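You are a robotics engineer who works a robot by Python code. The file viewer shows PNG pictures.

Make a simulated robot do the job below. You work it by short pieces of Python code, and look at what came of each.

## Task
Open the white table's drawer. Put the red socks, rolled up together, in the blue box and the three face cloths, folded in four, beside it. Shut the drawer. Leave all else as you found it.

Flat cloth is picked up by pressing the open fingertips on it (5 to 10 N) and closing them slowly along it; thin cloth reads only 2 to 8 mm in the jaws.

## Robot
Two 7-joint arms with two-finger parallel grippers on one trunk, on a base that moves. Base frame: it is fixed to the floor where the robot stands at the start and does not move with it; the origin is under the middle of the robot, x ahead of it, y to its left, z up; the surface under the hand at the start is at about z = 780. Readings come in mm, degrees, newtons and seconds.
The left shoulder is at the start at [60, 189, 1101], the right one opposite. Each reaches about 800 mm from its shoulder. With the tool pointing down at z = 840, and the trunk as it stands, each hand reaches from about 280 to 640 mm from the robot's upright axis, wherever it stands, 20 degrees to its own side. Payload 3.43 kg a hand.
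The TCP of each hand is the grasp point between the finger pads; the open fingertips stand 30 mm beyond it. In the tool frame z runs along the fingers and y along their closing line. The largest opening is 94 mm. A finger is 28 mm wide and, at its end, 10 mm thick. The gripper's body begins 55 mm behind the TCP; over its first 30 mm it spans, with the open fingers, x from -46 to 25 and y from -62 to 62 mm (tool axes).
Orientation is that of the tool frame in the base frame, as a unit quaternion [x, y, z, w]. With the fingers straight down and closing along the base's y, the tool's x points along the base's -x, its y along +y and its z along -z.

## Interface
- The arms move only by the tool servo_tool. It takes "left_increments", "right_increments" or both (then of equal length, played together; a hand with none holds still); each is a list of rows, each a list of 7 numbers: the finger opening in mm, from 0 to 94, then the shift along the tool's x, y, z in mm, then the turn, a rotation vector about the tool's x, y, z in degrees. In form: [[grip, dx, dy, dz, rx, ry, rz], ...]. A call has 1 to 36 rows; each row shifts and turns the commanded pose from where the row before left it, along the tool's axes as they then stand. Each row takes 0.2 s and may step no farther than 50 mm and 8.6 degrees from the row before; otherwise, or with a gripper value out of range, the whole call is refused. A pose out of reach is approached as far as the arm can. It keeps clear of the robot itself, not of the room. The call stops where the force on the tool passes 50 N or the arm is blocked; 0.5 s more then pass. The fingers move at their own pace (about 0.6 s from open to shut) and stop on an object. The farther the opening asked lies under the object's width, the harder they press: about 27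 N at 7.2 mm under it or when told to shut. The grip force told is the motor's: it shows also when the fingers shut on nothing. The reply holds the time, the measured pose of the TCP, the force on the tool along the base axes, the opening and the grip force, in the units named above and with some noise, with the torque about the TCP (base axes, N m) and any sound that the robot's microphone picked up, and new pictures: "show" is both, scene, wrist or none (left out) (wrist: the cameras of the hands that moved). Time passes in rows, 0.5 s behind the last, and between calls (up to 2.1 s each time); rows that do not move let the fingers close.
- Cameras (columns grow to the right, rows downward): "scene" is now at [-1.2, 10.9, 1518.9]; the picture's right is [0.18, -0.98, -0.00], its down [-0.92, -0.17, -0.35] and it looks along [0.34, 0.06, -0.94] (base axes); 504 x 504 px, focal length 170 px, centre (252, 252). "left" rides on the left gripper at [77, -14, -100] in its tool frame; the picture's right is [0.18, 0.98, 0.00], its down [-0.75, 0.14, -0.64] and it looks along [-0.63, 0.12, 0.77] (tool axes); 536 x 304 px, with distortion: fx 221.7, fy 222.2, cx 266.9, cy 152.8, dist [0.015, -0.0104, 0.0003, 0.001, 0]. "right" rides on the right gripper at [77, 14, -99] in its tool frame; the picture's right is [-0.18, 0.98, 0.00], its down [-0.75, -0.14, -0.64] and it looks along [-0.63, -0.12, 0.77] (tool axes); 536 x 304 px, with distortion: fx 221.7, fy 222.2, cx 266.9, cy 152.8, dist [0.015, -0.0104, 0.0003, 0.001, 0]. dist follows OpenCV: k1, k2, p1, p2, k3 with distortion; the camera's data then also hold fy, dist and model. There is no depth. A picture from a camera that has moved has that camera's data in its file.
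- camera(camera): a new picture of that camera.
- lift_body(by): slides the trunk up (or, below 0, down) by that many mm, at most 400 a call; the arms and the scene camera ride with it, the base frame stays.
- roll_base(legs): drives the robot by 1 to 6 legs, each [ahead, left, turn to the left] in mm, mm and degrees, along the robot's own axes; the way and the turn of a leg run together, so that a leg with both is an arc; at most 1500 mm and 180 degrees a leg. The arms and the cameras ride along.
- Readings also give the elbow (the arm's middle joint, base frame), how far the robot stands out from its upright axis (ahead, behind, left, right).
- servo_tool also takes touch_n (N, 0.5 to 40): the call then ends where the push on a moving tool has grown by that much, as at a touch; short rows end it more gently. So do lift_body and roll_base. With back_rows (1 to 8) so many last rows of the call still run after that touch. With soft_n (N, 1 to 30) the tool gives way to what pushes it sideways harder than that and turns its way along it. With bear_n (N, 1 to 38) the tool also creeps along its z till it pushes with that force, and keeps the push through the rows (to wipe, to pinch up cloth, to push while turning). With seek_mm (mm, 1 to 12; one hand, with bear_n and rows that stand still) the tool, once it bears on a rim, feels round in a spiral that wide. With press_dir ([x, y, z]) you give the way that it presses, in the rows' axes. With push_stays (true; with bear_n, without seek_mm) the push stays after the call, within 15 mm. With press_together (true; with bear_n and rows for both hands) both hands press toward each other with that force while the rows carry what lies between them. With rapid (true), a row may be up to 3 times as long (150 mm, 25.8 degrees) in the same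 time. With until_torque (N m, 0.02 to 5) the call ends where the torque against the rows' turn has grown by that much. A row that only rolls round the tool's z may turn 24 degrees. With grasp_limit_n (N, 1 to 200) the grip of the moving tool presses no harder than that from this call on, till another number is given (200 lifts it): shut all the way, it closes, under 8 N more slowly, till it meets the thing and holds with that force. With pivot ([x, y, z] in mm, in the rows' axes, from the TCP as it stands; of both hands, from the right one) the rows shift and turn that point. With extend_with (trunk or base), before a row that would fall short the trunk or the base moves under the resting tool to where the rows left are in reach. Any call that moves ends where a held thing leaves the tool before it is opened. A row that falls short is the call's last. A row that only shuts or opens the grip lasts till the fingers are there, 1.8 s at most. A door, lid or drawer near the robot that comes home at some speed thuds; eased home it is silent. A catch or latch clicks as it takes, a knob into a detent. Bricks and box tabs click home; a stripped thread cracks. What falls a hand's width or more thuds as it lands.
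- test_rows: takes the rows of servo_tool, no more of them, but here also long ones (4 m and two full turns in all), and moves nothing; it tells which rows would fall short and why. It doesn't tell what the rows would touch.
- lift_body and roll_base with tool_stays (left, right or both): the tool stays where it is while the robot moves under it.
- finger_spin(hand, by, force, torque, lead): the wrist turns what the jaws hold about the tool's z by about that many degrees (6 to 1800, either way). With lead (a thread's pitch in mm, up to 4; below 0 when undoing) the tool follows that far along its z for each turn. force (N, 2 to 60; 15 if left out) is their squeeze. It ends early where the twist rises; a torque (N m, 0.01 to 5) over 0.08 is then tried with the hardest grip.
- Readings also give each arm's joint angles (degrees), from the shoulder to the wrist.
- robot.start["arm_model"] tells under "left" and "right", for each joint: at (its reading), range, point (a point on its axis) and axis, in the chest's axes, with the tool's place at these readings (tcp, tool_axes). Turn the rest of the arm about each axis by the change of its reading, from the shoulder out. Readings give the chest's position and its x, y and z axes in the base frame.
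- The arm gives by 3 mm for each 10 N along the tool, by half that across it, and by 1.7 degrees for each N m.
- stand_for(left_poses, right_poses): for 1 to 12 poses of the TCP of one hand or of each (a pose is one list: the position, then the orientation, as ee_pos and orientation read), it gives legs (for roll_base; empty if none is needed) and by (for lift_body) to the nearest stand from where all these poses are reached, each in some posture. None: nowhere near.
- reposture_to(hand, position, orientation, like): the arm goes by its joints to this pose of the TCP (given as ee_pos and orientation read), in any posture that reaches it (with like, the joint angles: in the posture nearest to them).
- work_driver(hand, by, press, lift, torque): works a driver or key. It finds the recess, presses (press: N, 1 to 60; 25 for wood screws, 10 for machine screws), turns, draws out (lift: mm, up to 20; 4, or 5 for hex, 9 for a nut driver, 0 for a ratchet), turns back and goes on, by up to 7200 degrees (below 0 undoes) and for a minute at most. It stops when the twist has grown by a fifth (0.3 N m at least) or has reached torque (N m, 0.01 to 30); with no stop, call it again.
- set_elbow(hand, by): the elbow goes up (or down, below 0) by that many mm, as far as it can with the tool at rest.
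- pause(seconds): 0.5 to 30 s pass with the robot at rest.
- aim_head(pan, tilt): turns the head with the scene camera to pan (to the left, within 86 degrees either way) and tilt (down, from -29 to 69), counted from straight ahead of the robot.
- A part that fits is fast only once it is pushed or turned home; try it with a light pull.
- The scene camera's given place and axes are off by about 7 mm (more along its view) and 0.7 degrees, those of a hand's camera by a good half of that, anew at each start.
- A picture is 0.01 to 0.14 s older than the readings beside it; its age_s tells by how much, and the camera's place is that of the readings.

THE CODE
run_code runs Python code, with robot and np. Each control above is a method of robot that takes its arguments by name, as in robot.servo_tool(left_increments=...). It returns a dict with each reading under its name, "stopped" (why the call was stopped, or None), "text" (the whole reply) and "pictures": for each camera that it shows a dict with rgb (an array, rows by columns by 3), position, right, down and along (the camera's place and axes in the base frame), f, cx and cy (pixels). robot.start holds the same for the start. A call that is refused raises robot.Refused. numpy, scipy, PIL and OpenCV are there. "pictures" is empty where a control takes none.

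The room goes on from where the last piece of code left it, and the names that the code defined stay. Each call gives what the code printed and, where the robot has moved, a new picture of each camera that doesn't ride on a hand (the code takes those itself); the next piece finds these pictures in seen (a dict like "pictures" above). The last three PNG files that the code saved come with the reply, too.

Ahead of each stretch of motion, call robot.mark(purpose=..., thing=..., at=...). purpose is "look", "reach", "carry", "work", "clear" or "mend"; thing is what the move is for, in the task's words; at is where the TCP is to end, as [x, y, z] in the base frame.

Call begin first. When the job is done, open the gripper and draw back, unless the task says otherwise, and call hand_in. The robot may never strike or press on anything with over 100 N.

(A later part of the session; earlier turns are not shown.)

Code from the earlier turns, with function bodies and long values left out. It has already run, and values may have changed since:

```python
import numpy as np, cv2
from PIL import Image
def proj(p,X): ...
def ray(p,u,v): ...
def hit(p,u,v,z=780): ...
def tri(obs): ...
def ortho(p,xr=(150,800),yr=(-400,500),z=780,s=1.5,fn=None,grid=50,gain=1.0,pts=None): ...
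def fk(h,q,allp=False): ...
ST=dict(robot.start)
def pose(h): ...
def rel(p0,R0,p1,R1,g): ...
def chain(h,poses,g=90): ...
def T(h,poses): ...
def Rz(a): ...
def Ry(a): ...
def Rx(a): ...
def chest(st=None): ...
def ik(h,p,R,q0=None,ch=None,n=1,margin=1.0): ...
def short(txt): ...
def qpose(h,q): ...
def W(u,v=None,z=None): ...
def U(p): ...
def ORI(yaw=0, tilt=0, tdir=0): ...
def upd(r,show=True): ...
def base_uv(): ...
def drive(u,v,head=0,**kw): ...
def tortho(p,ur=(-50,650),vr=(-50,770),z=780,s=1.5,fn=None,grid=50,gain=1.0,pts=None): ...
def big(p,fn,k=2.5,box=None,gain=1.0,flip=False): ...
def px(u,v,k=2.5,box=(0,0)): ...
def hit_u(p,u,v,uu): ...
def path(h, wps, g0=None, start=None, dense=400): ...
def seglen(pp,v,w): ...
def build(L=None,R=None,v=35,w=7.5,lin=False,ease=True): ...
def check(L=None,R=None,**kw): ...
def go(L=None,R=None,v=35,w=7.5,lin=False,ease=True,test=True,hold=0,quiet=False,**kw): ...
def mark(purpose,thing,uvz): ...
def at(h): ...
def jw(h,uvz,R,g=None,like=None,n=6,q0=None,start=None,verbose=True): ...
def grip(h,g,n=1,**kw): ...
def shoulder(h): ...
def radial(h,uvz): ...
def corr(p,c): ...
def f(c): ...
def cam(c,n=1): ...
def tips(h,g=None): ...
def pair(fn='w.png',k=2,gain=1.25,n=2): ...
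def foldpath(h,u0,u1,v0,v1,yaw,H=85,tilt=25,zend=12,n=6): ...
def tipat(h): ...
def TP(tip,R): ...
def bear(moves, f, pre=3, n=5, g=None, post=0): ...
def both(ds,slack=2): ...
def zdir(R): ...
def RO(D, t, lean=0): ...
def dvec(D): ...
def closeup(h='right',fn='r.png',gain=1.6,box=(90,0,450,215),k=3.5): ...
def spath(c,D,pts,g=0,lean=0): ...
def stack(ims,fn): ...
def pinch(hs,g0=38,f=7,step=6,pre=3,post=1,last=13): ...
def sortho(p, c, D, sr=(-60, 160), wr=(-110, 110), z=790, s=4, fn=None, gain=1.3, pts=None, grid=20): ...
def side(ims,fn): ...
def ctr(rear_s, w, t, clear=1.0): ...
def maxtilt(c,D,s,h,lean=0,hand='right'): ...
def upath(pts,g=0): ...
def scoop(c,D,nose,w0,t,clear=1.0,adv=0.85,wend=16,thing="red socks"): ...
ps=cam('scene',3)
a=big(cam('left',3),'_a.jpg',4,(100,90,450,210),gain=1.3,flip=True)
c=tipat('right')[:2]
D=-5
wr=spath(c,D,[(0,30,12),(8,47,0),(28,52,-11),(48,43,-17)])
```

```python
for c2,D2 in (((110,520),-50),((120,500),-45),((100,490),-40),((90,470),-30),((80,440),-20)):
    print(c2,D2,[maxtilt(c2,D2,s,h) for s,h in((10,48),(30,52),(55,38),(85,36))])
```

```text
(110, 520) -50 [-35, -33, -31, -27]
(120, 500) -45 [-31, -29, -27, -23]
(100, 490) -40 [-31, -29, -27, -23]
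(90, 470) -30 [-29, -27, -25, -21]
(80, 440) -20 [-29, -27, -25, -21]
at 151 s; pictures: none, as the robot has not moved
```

```python
c=np.array([82.,447.]); D=-20
wr=upath([(180,407,28,-8,16),(130,428,40,-16,2)])+spath(c,D,[(4,46,-14),(22,52,-25),(44,44,-25)])
mark('work','red socks',wr[-1][0])
go(R=wr,v=20)
a=big(cam('left',3),'_a.jpg',4,(100,90,480,230),gain=1.3,flip=True); a.save('l.png')
pr=closeup()
```

```text
t 153.3 stopped: None
  left uvz [215.1 609.8 904.6] zdir [-0.06 -0.34 -0.94] open 93.8 gf 0.1 F [ 0.  -0.3  0. ] q [-10, 37, 19, 83, 29, 44, -117]
  right uvz [134.4 428.  848.8] zdir [-0.4   0.14 -0.91] open 11.2 gf 23.3 F [-0.2  0.4  0.2] q [-3, 58, -9, 104, 12, 51, -76]
   {"right joints allow a turn about the tool's z of": [240.0, -90.0]}
at 153 s; pictures: scene, l.png, r.png
```

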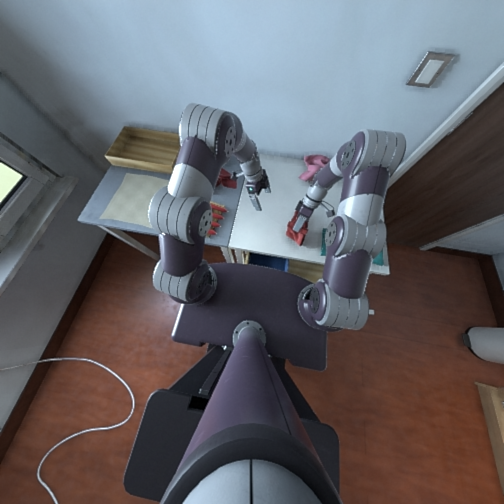

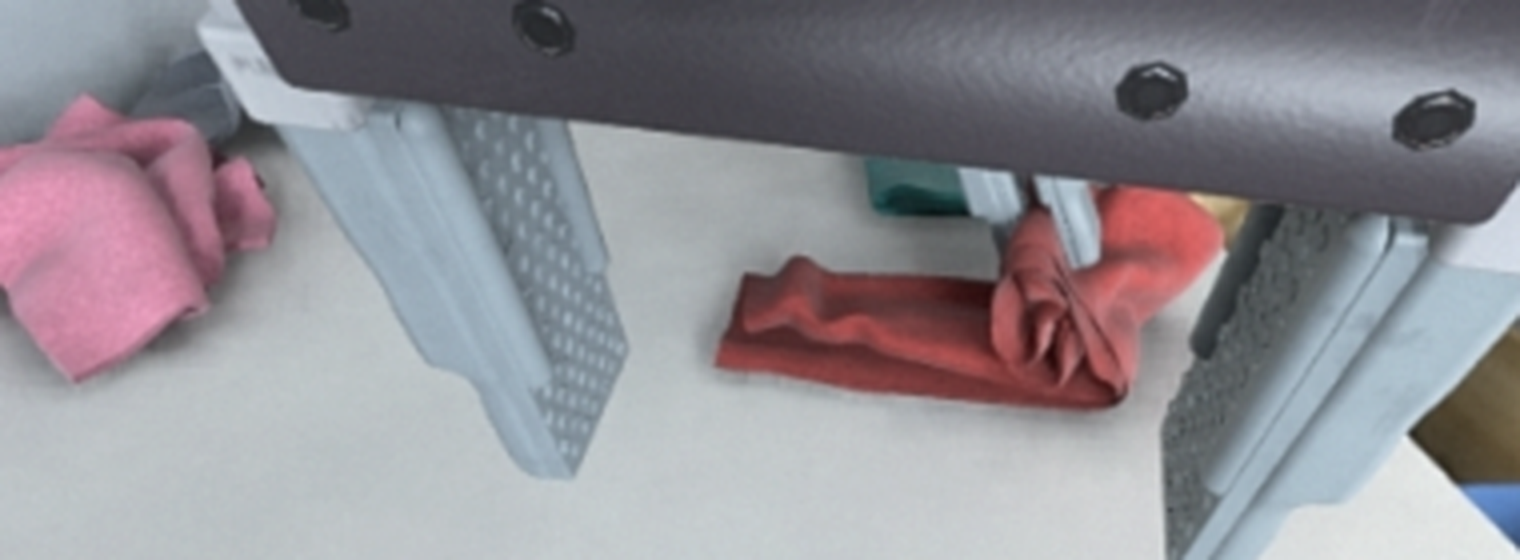

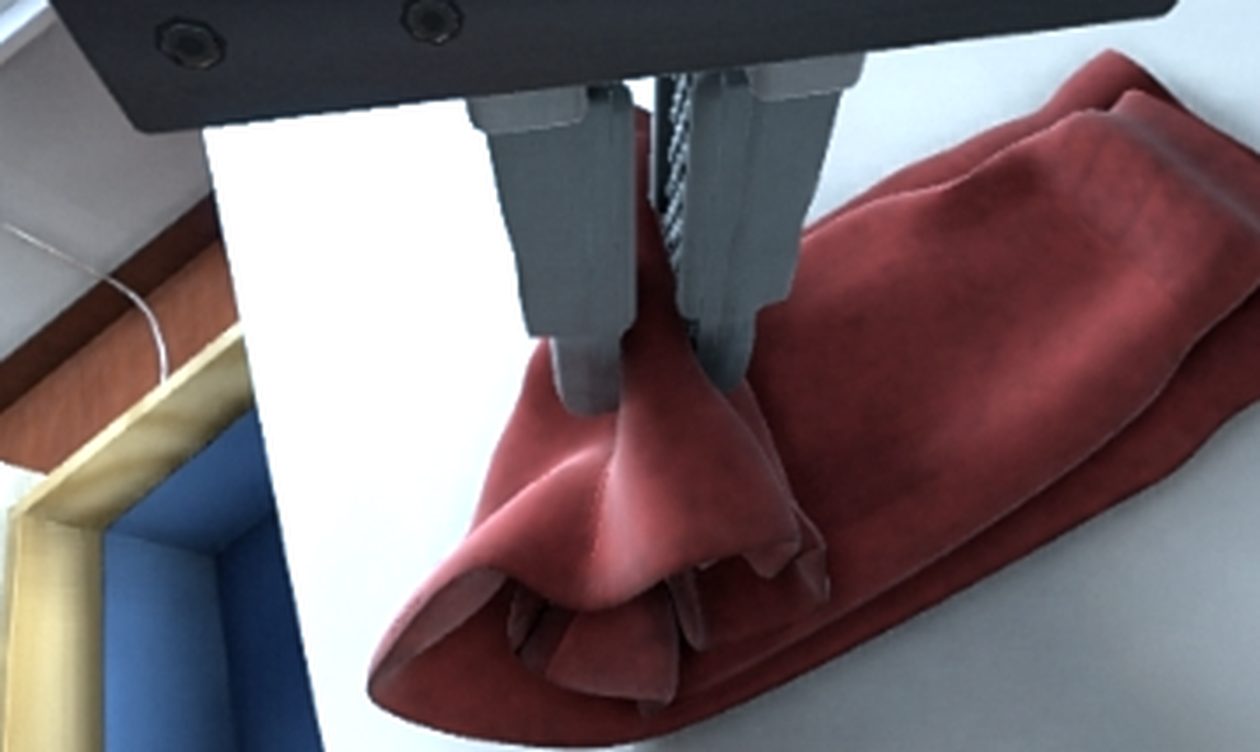

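```python
wr=spath(c,D,[(58,40,-25),(72,33,-23)])
mark('work','red socks',wr[-1][0])
go(R=wr,v=12)
a=big(cam('left',3),'_a.jpg',4,(100,90,480,230),gain=1.3,flip=True); a.save('l.png')
pr=closeup()
```

```text
t 154.5 stopped: None
  left uvz [214.9 609.9 904.6] zdir [-0.06 -0.34 -0.94] open 93.8 gf 0.1 F [ 0.2 -0.4 -0.1] q [-10, 37, 19, 83, 29, 44, -117]
  right uvz [160.5 418.  839. ] zdir [-0.37  0.13 -0.92] open 11.2 gf 23.9 F [-0.2  0.5  0.1] q [-2, 62, -10, 98, 10, 52, -76]
   {"right joints allow a turn about the tool's z of": [240.0, -90.0]}
at 158 s; pictures: scene, l.png, r.png
```

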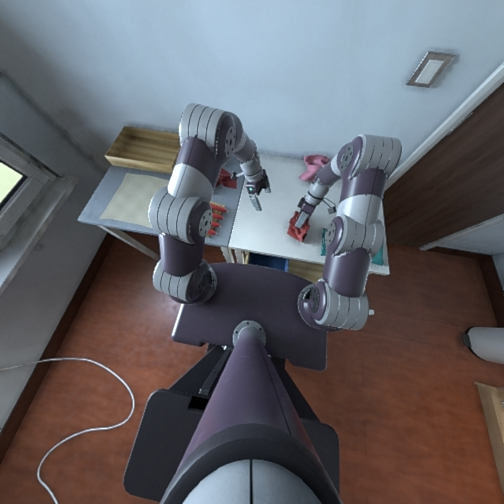

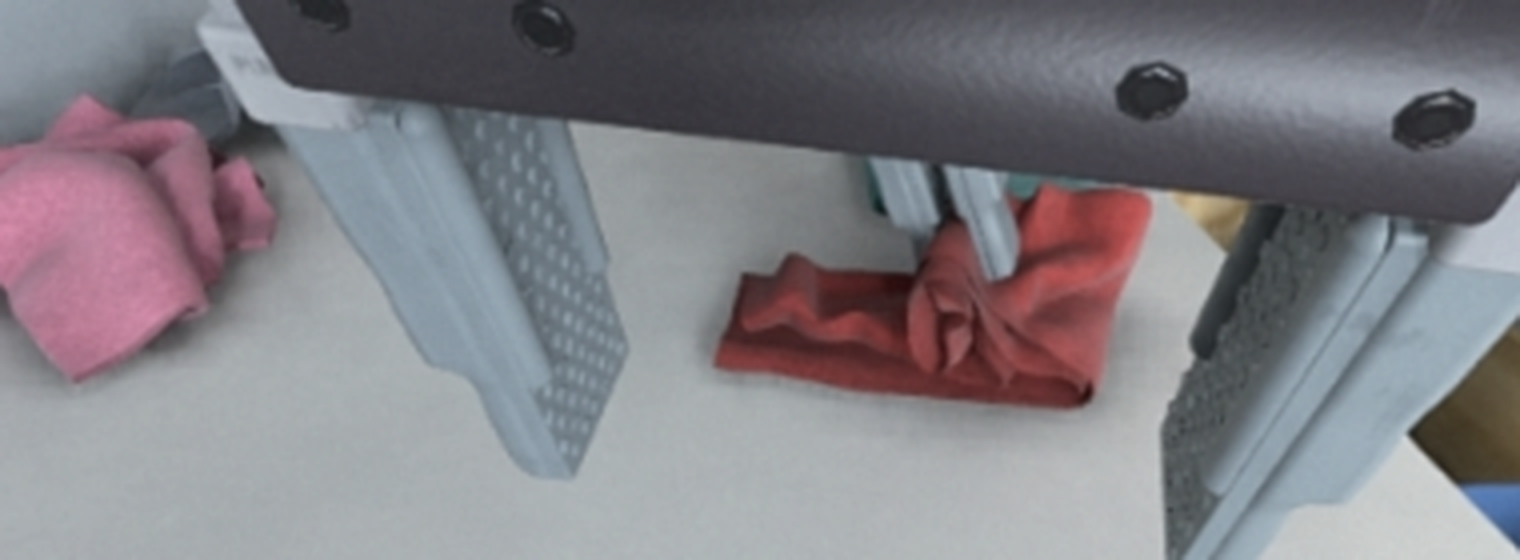

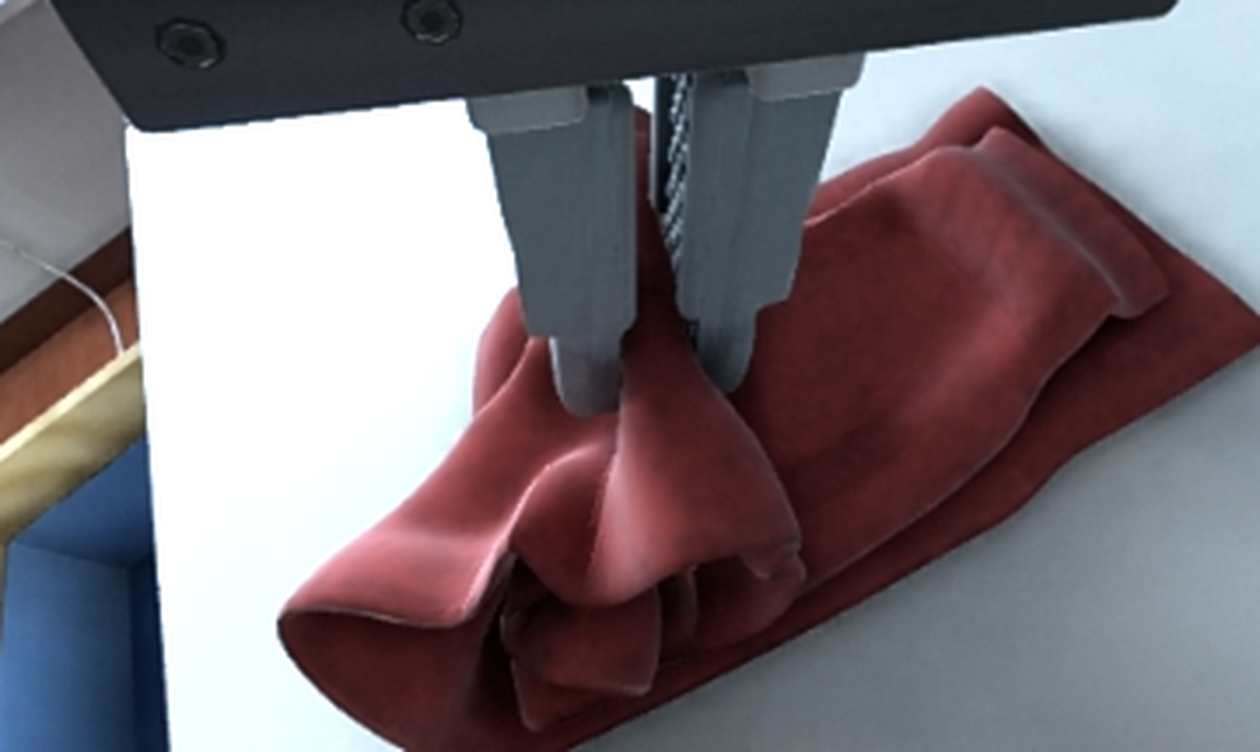

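```python
print([maxtilt(c,D,s,h) for s,h in((92,27),(110,26),(128,27),(135,60))])
wr=spath(c,D,[(83,29,-22,32),(94,26,-21,52),(112,26,-19,54),(128,27,-17,54)])
print([np.round(w[0]) for w in wr])
mark('work','red socks',wr[-1][0])
go(R=wr,v=9,lin=True)
a=big(cam('left',3),'_a.jpg',4,(100,90,480,230),gain=1.3,flip=True); a.save('l.png')
pr=closeup()
```

```text
[-21, -19, -15, -13]
[array([171., 415., 836.]), array([180., 411., 833.]), array([196., 405., 833.]), array([211., 400., 835.])]
t 160.7 stopped: None
  left uvz [215.  609.8 904.6] zdir [-0.06 -0.34 -0.94] open 93.8 gf 0.1 F [ 0.2 -0.5  0. ] q [-10, 37, 19, 83, 29, 44, -117]
  right uvz [210.2 400.5 834.7] zdir [-0.28  0.11 -0.95] open 52.7 gf 0.0 F [-0.   0.3  0.3] q [0, 66, -11, 89, 8, 53, -75]
   {"right joints allow a turn about the tool's z of": [240.0, -90.0]}
at 161 s; pictures: scene, l.png, r.png
```

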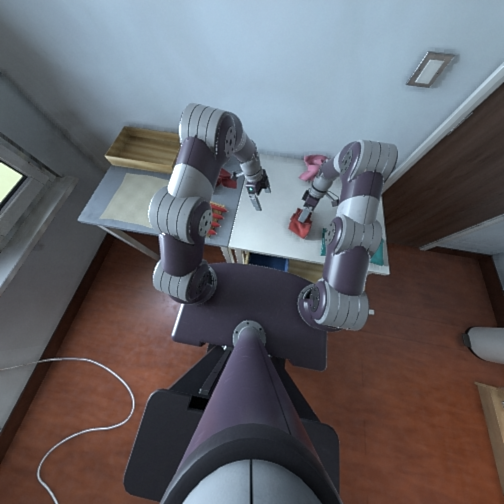

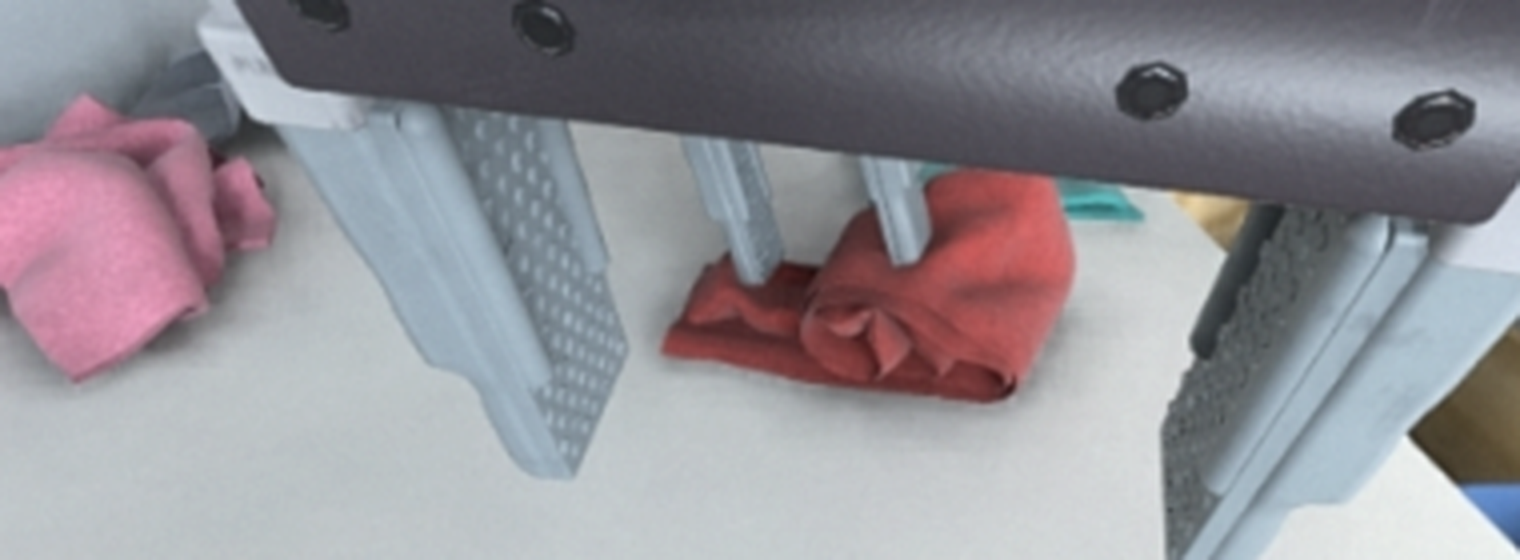

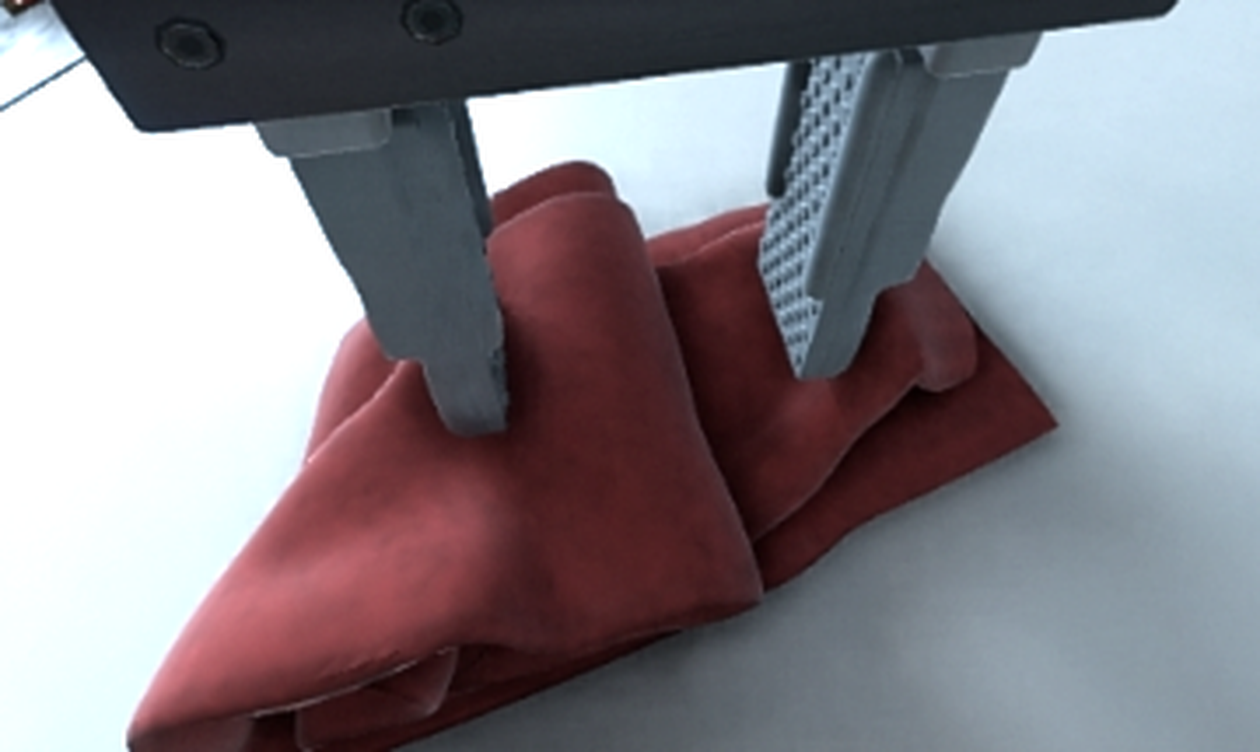

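```python
wr=spath(c,D,[(127,50,-13,60),(105,75,-4,76),(85,82,3,88)])
mark('reach','red socks',wr[-1][0])
go(R=wr,v=22)
pl=cam('left',3); a=big(pl,'_a.jpg',4,(100,90,480,230),gain=1.3,flip=True); a.save('l.png')
pr=cam('right',3); big(pr,'r.png',2.5,gain=1.5,flip=True)
ps=cam('scene',3)
a=tortho(pl,(60,330),(300,540),790,3,'_a.jpg',grid=20,gain=1.3); b=tortho(pr,(60,330),(300,540),790,3,'_b.jpg',grid=20,gain=1.5)
side([Image.open('_a.jpg'),Image.open('_b.jpg')],'o.png')
```

```text
t 162.3 stopped: None
  left uvz [215.3 609.9 904.4] zdir [-0.06 -0.33 -0.94] open 93.8 gf 0.0 F [-0.  -0.5 -0.1] q [-10, 37, 19, 83, 29, 44, -117]
  right uvz [160.2 419.1 890.7] zdir [ 0.06 -0.02 -1.  ] open 87.7 gf 0.1 F [0.1 0.1 0. ] q [-7, 41, -6, 121, -4, 20, -59]
   {"right joints allow a turn about the tool's z of": [230.0, -110.0]}
at 162 s; pictures: scene, l.png, r.png, o.png
```

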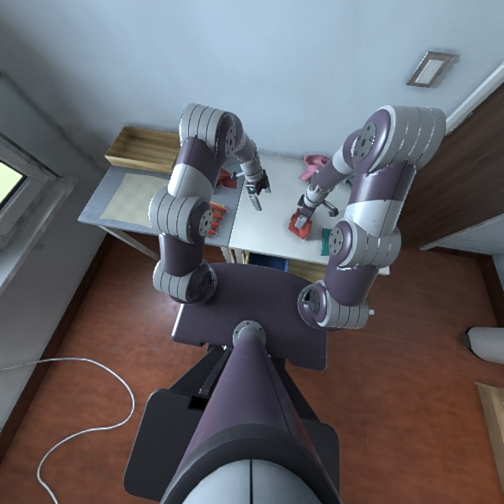

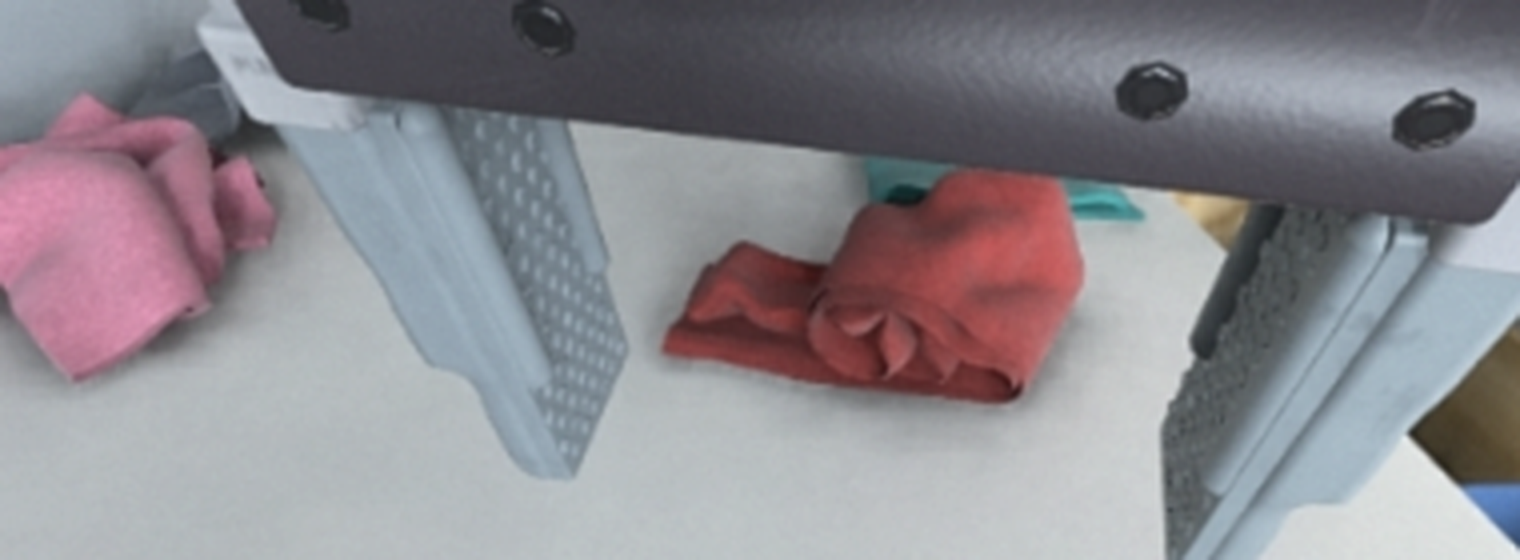

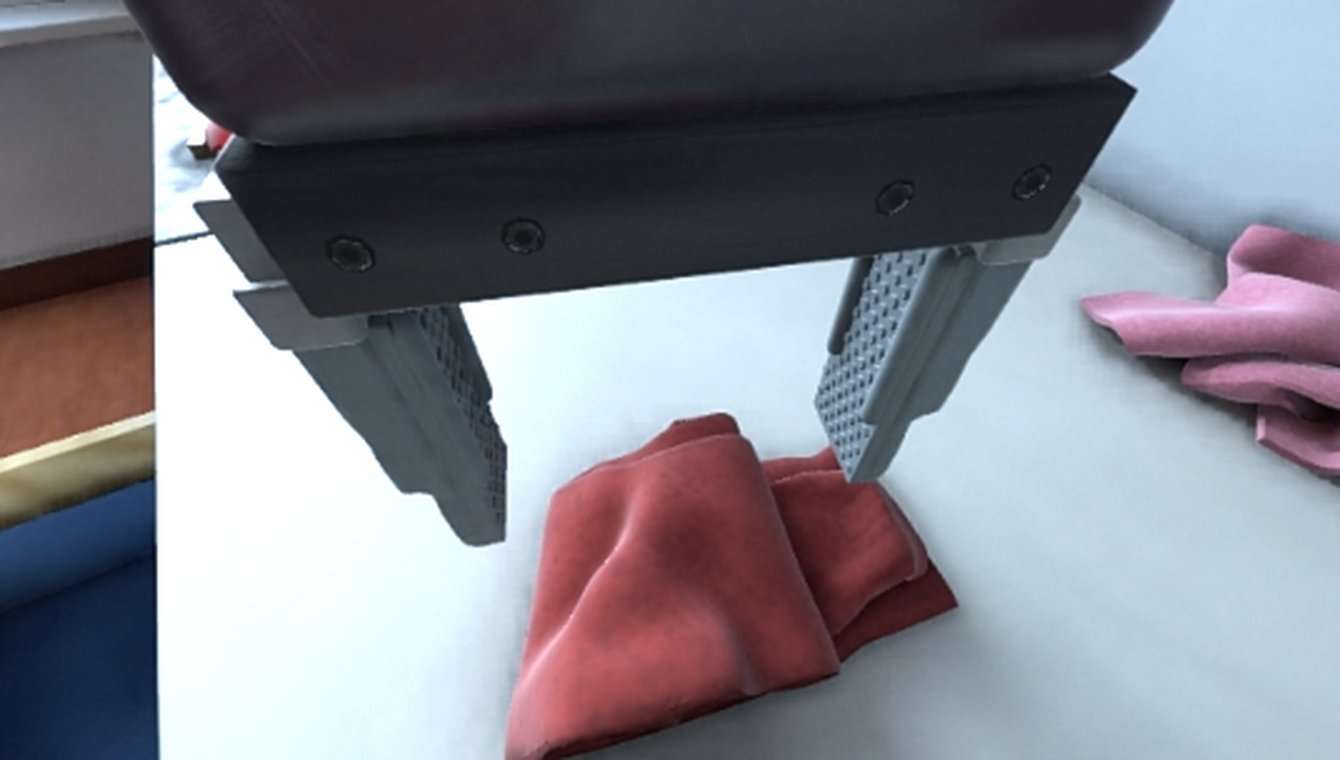

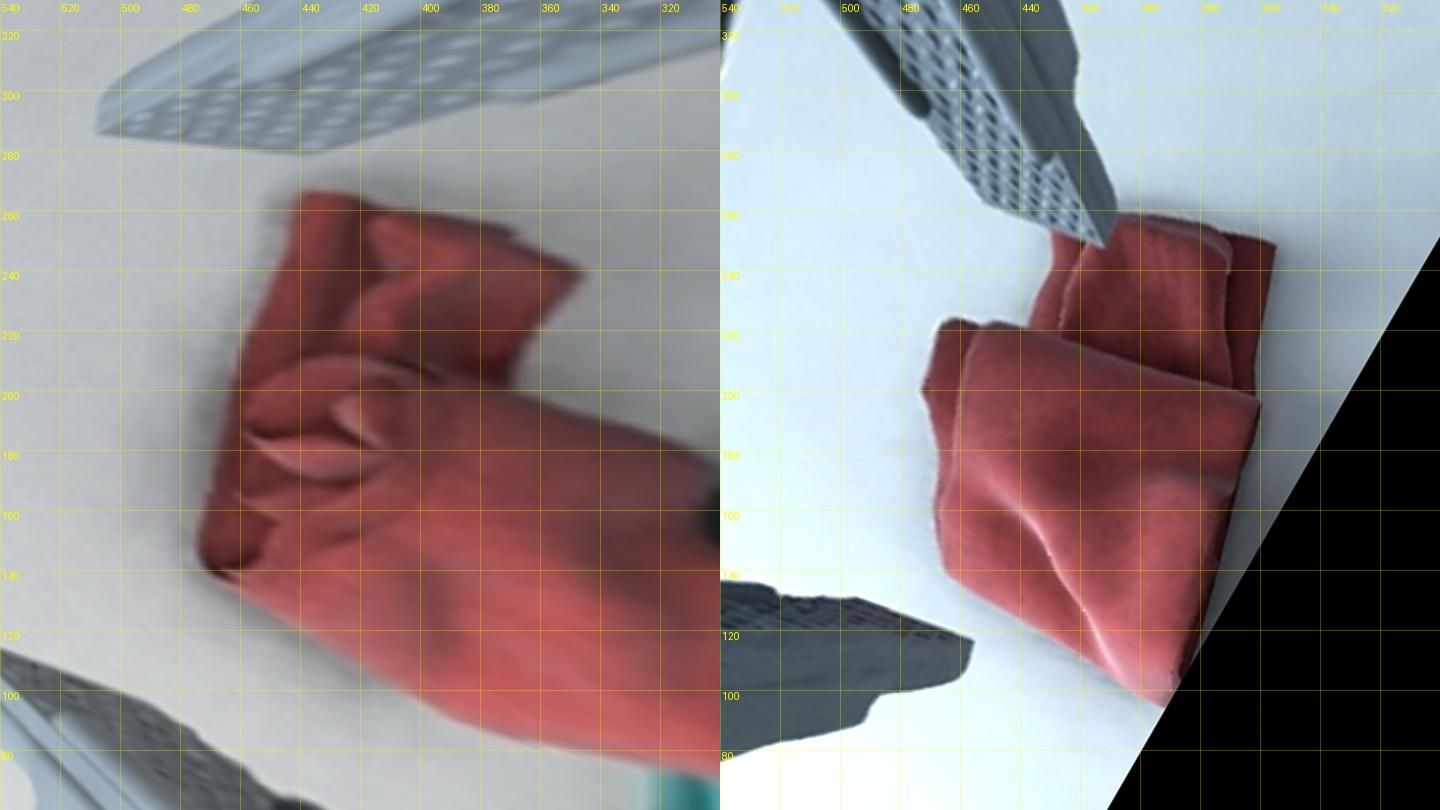

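```python
c=np.array([120.,436.]); D=-22
pr=scoop(c,D,-2,88,18,clear=1.0,adv=0.9,wend=22)
```

```text
t 165.9 stopped: None
  left uvz [214.8 610.  904.6] zdir [-0.06 -0.34 -0.94] open 93.8 gf 0.1 F [ 0.2 -0.4  0. ] q [-10, 38, 19, 83, 29, 44, -117]
  right uvz [168.2 416.3 819.7] zdir [ 0.29 -0.12 -0.95] open 16.7 gf 26.2 F [-0.4 -0.5  5. ] q [-11, 22, 49, 93, -88, 10, 30]
   {"right joints allow a turn about the tool's z of": [200.0, -250.0]}
at 167 s; pictures: scene, l.png, r.png
```

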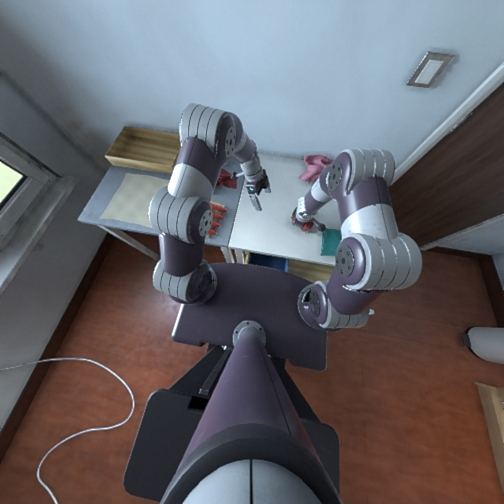

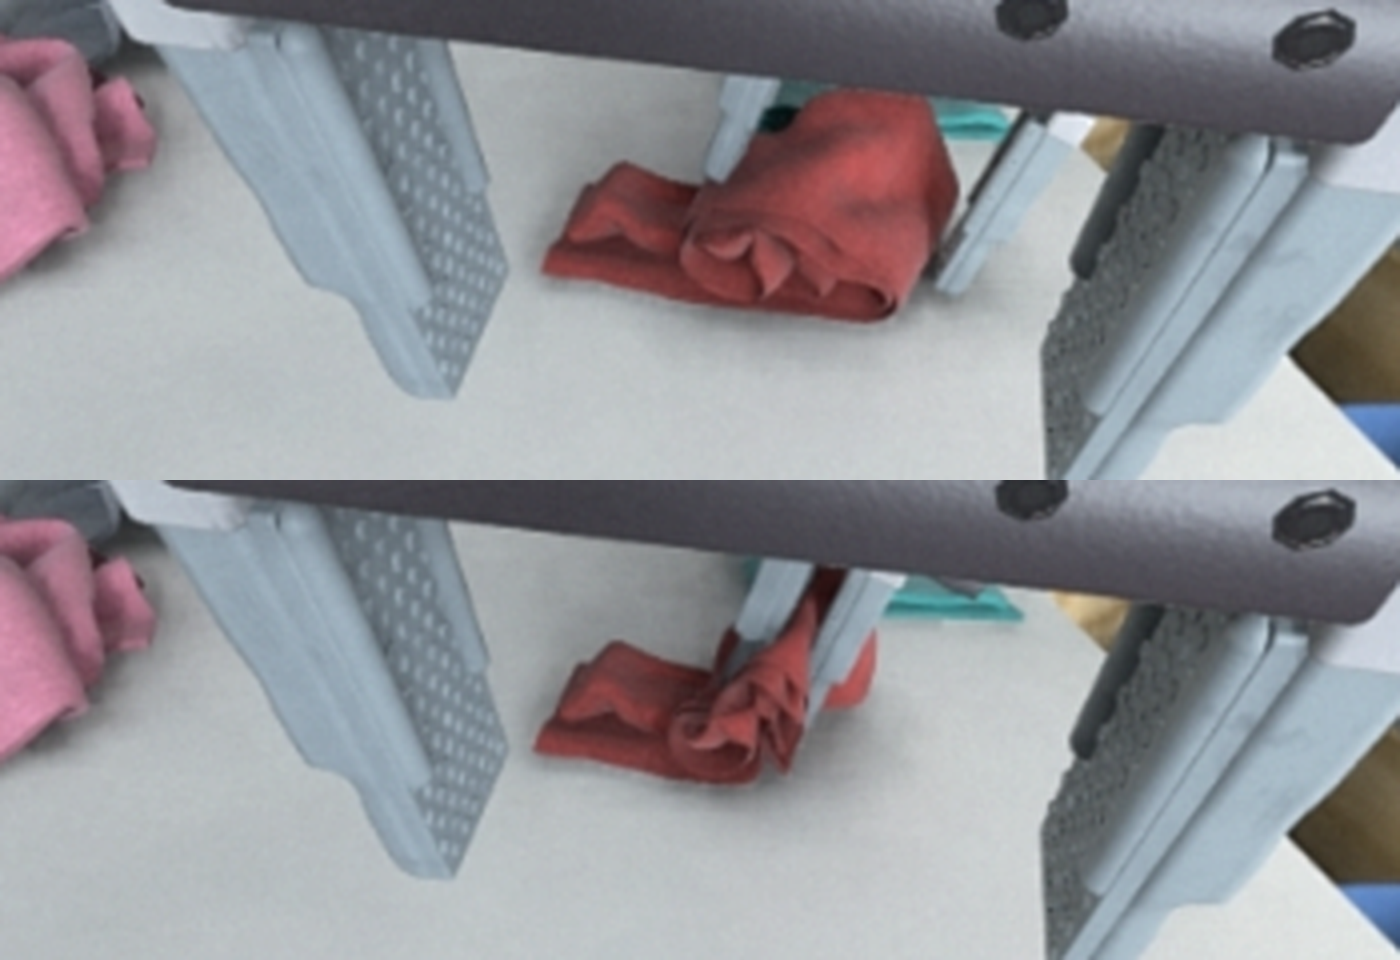

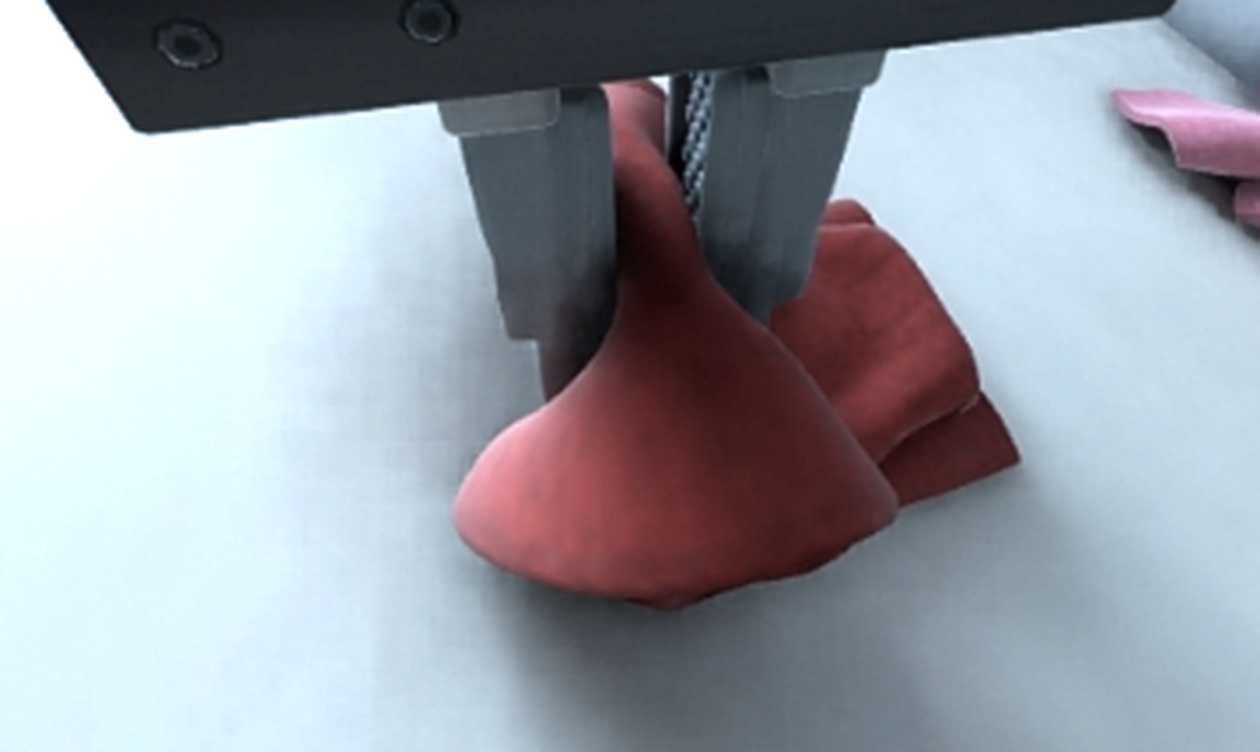

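```python
c=np.array([90.,452.]); D=-22
print([maxtilt(c,D,s,h) for s,h in((0,32),(15,33),(34,24),(60,26),(90,30))])
wr=upath([(170,416,25,-22,13),(128,436,33,-22,1)])+spath(c,D,[(4,34,-15),(18,32,-25),(38,23,-26)])
mark('work','red socks',wr[-1][0])
go(R=wr,v=20)
a=big(cam('left',3),'_a.jpg',4,(100,90,480,230),gain=1.3,flip=True); a.save('l.png')
pr=closeup()
```

```text
[-31, -29, -27, -23, -19]
t 168.9 stopped: None
  left uvz [214.8 609.9 904.6] zdir [-0.06 -0.34 -0.94] open 93.8 gf 0.0 F [ 0.3 -0.5 -0.1] q [-10, 37, 19, 83, 29, 44, -117]
  right uvz [137.3 433.1 828.2] zdir [-0.41  0.16 -0.9 ] open 15.3 gf 22.1 F [-0.9  0.6  3.1] q [-3, 64, -13, 103, 14, 50, -77]
   {"right joints allow a turn about the tool's z of": [240.0, -90.0]}
at 169 s; pictures: scene, l.png, r.png
```

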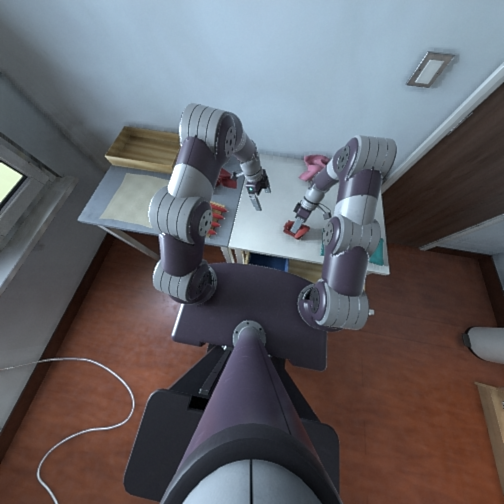

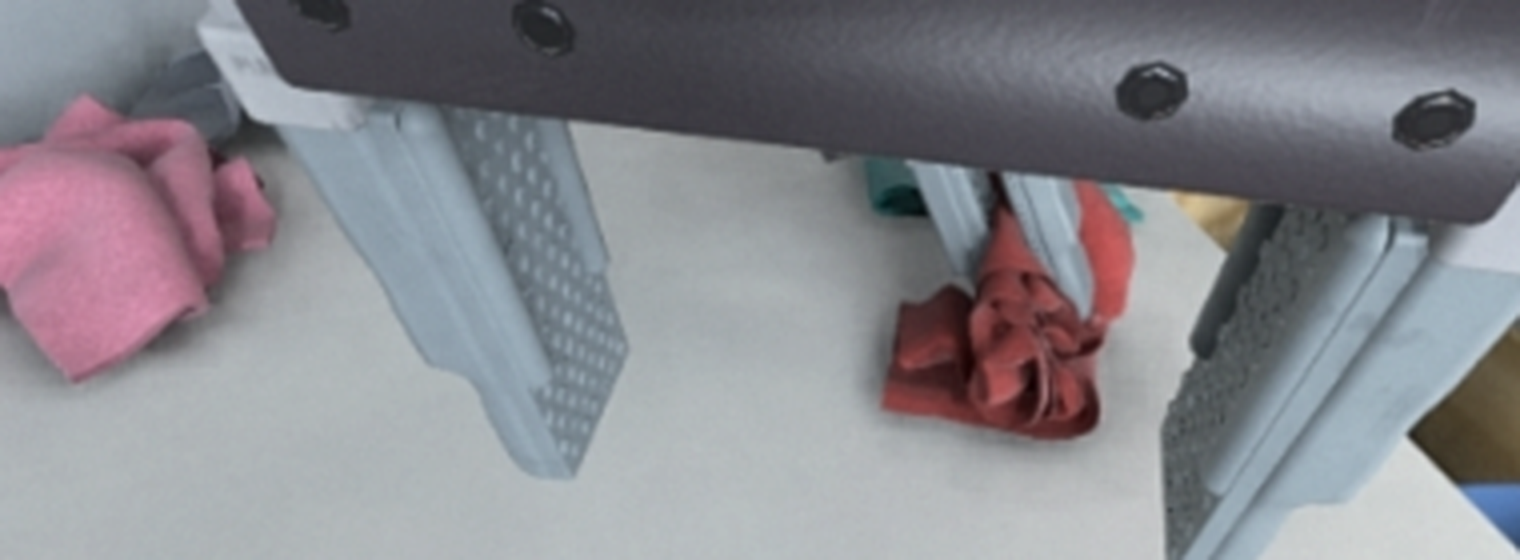

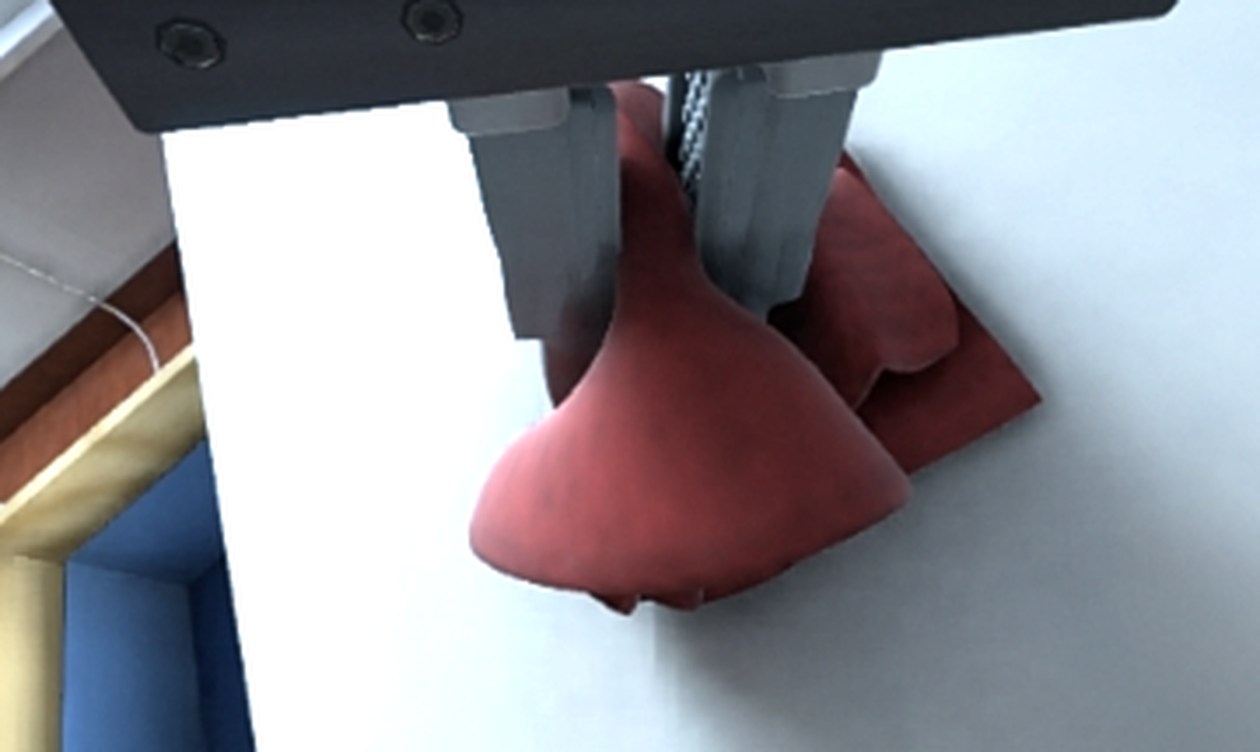

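```python
wr=spath(c,D,[(54,26,-24,44),(72,28,-22,70),(90,30,-19,72),(106,28,-17,72)])
mark('work','red socks',wr[-1][0])
go(R=wr,v=10,lin=True)
a=big(cam('left',3),'_a.jpg',4,(100,90,480,230),gain=1.3,flip=True); a.save('l.png')
pr=closeup()
```

```text
t 171.1 stopped: None
  left uvz [214.9 609.8 904.6] zdir [-0.06 -0.34 -0.94] open 93.8 gf 0.1 F [ 0.2 -0.3  0.1] q [-10, 37, 19, 83, 29, 44, -117]
  right uvz [196.7 409.  834.8] zdir [-0.27  0.11 -0.95] open 72.4 gf 0.0 F [-0.2  0.1  0.3] q [-1, 65, -14, 96, 9, 50, -74]
   {"right joints allow a turn about the tool's z of": [240.0, -90.0]}
at 172 s; pictures: scene, l.png, r.png
```

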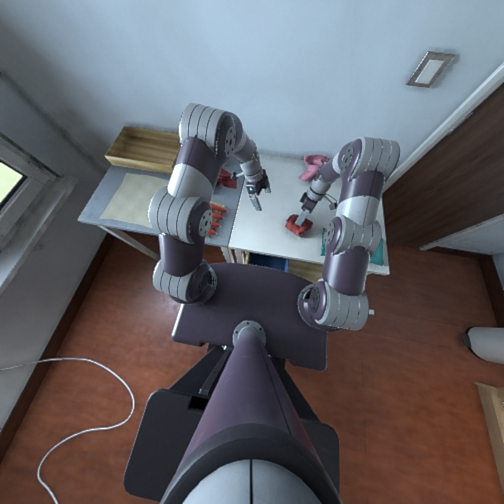

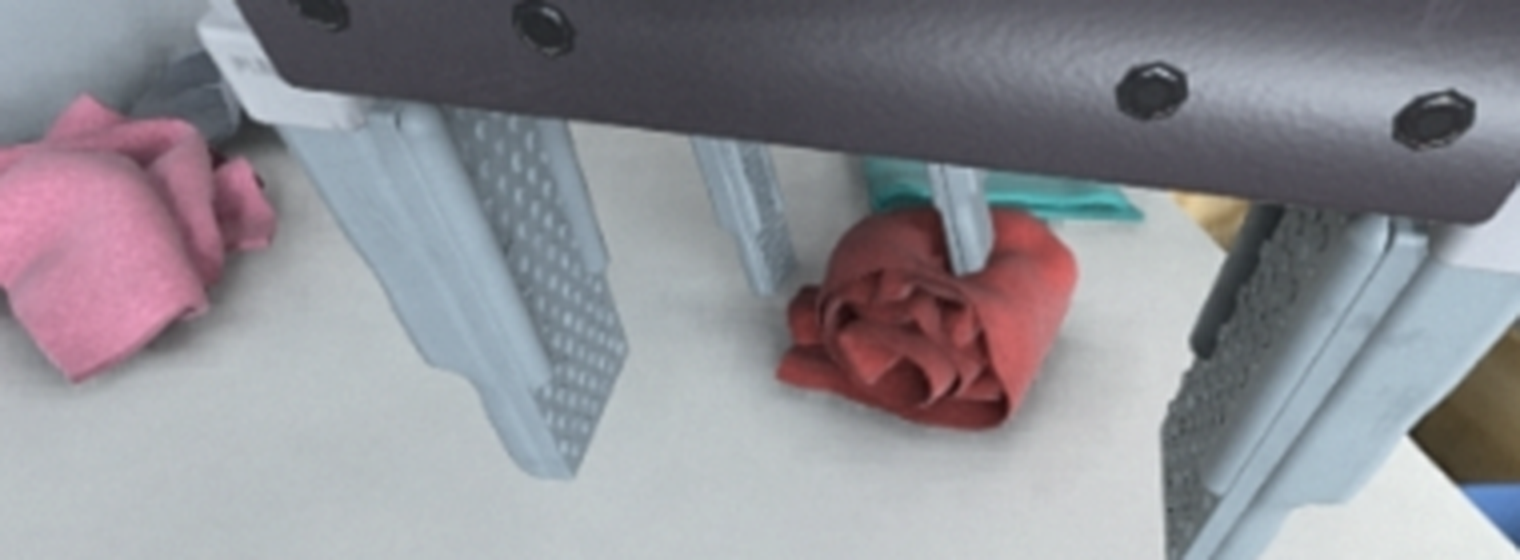

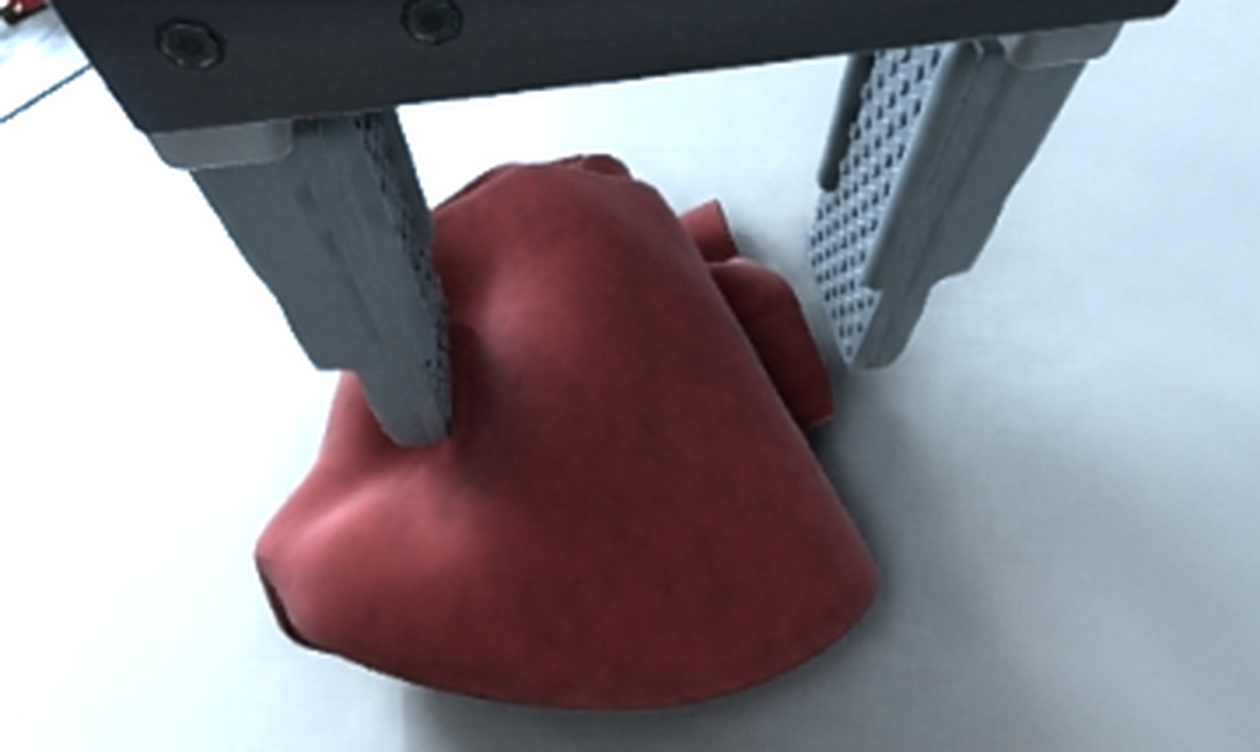

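```python
wr=spath(c,D,[(118,27,-16,72),(127,30,-14,72),(124,55,-10,80),(100,85,0,94)])
mark('clear','red socks',wr[-1][0])
go(R=wr,v=14)
pl=cam('left',3); a=big(pl,'_a.jpg',4,(100,90,480,230),gain=1.3,flip=True); a.save('l.png')
pr=cam('right',3); big(pr,'r.png',2.5,gain=1.5,flip=True)
ps=cam('scene',3)
a=tortho(pl,(60,330),(300,540),795,3,'_a.jpg',grid=20,gain=1.3); b=tortho(pr,(60,330),(300,540),795,3,'_b.jpg',grid=20,gain=1.5)
side([Image.open('_a.jpg'),Image.open('_b.jpg')],'o.png')
```

```text
t 173.8 stopped: None
  left uvz [215.2 609.8 904.5] zdir [-0.07 -0.34 -0.94] open 93.8 gf 0.1 F [ 0.2 -0.5 -0.3] q [-10, 37, 19, 83, 29, 44, -117]
  right uvz [182.2 415.  893.4] zdir [ 0. -0. -1.] open 92.5 gf 0.1 F [0.1 0.1 0.1] q [-6, 47, -12, 116, -1, 29, -62]
   {"right joints allow a turn about the tool's z of": [230.0, -110.0]}
at 174 s; pictures: scene, l.png, r.png, o.png
```

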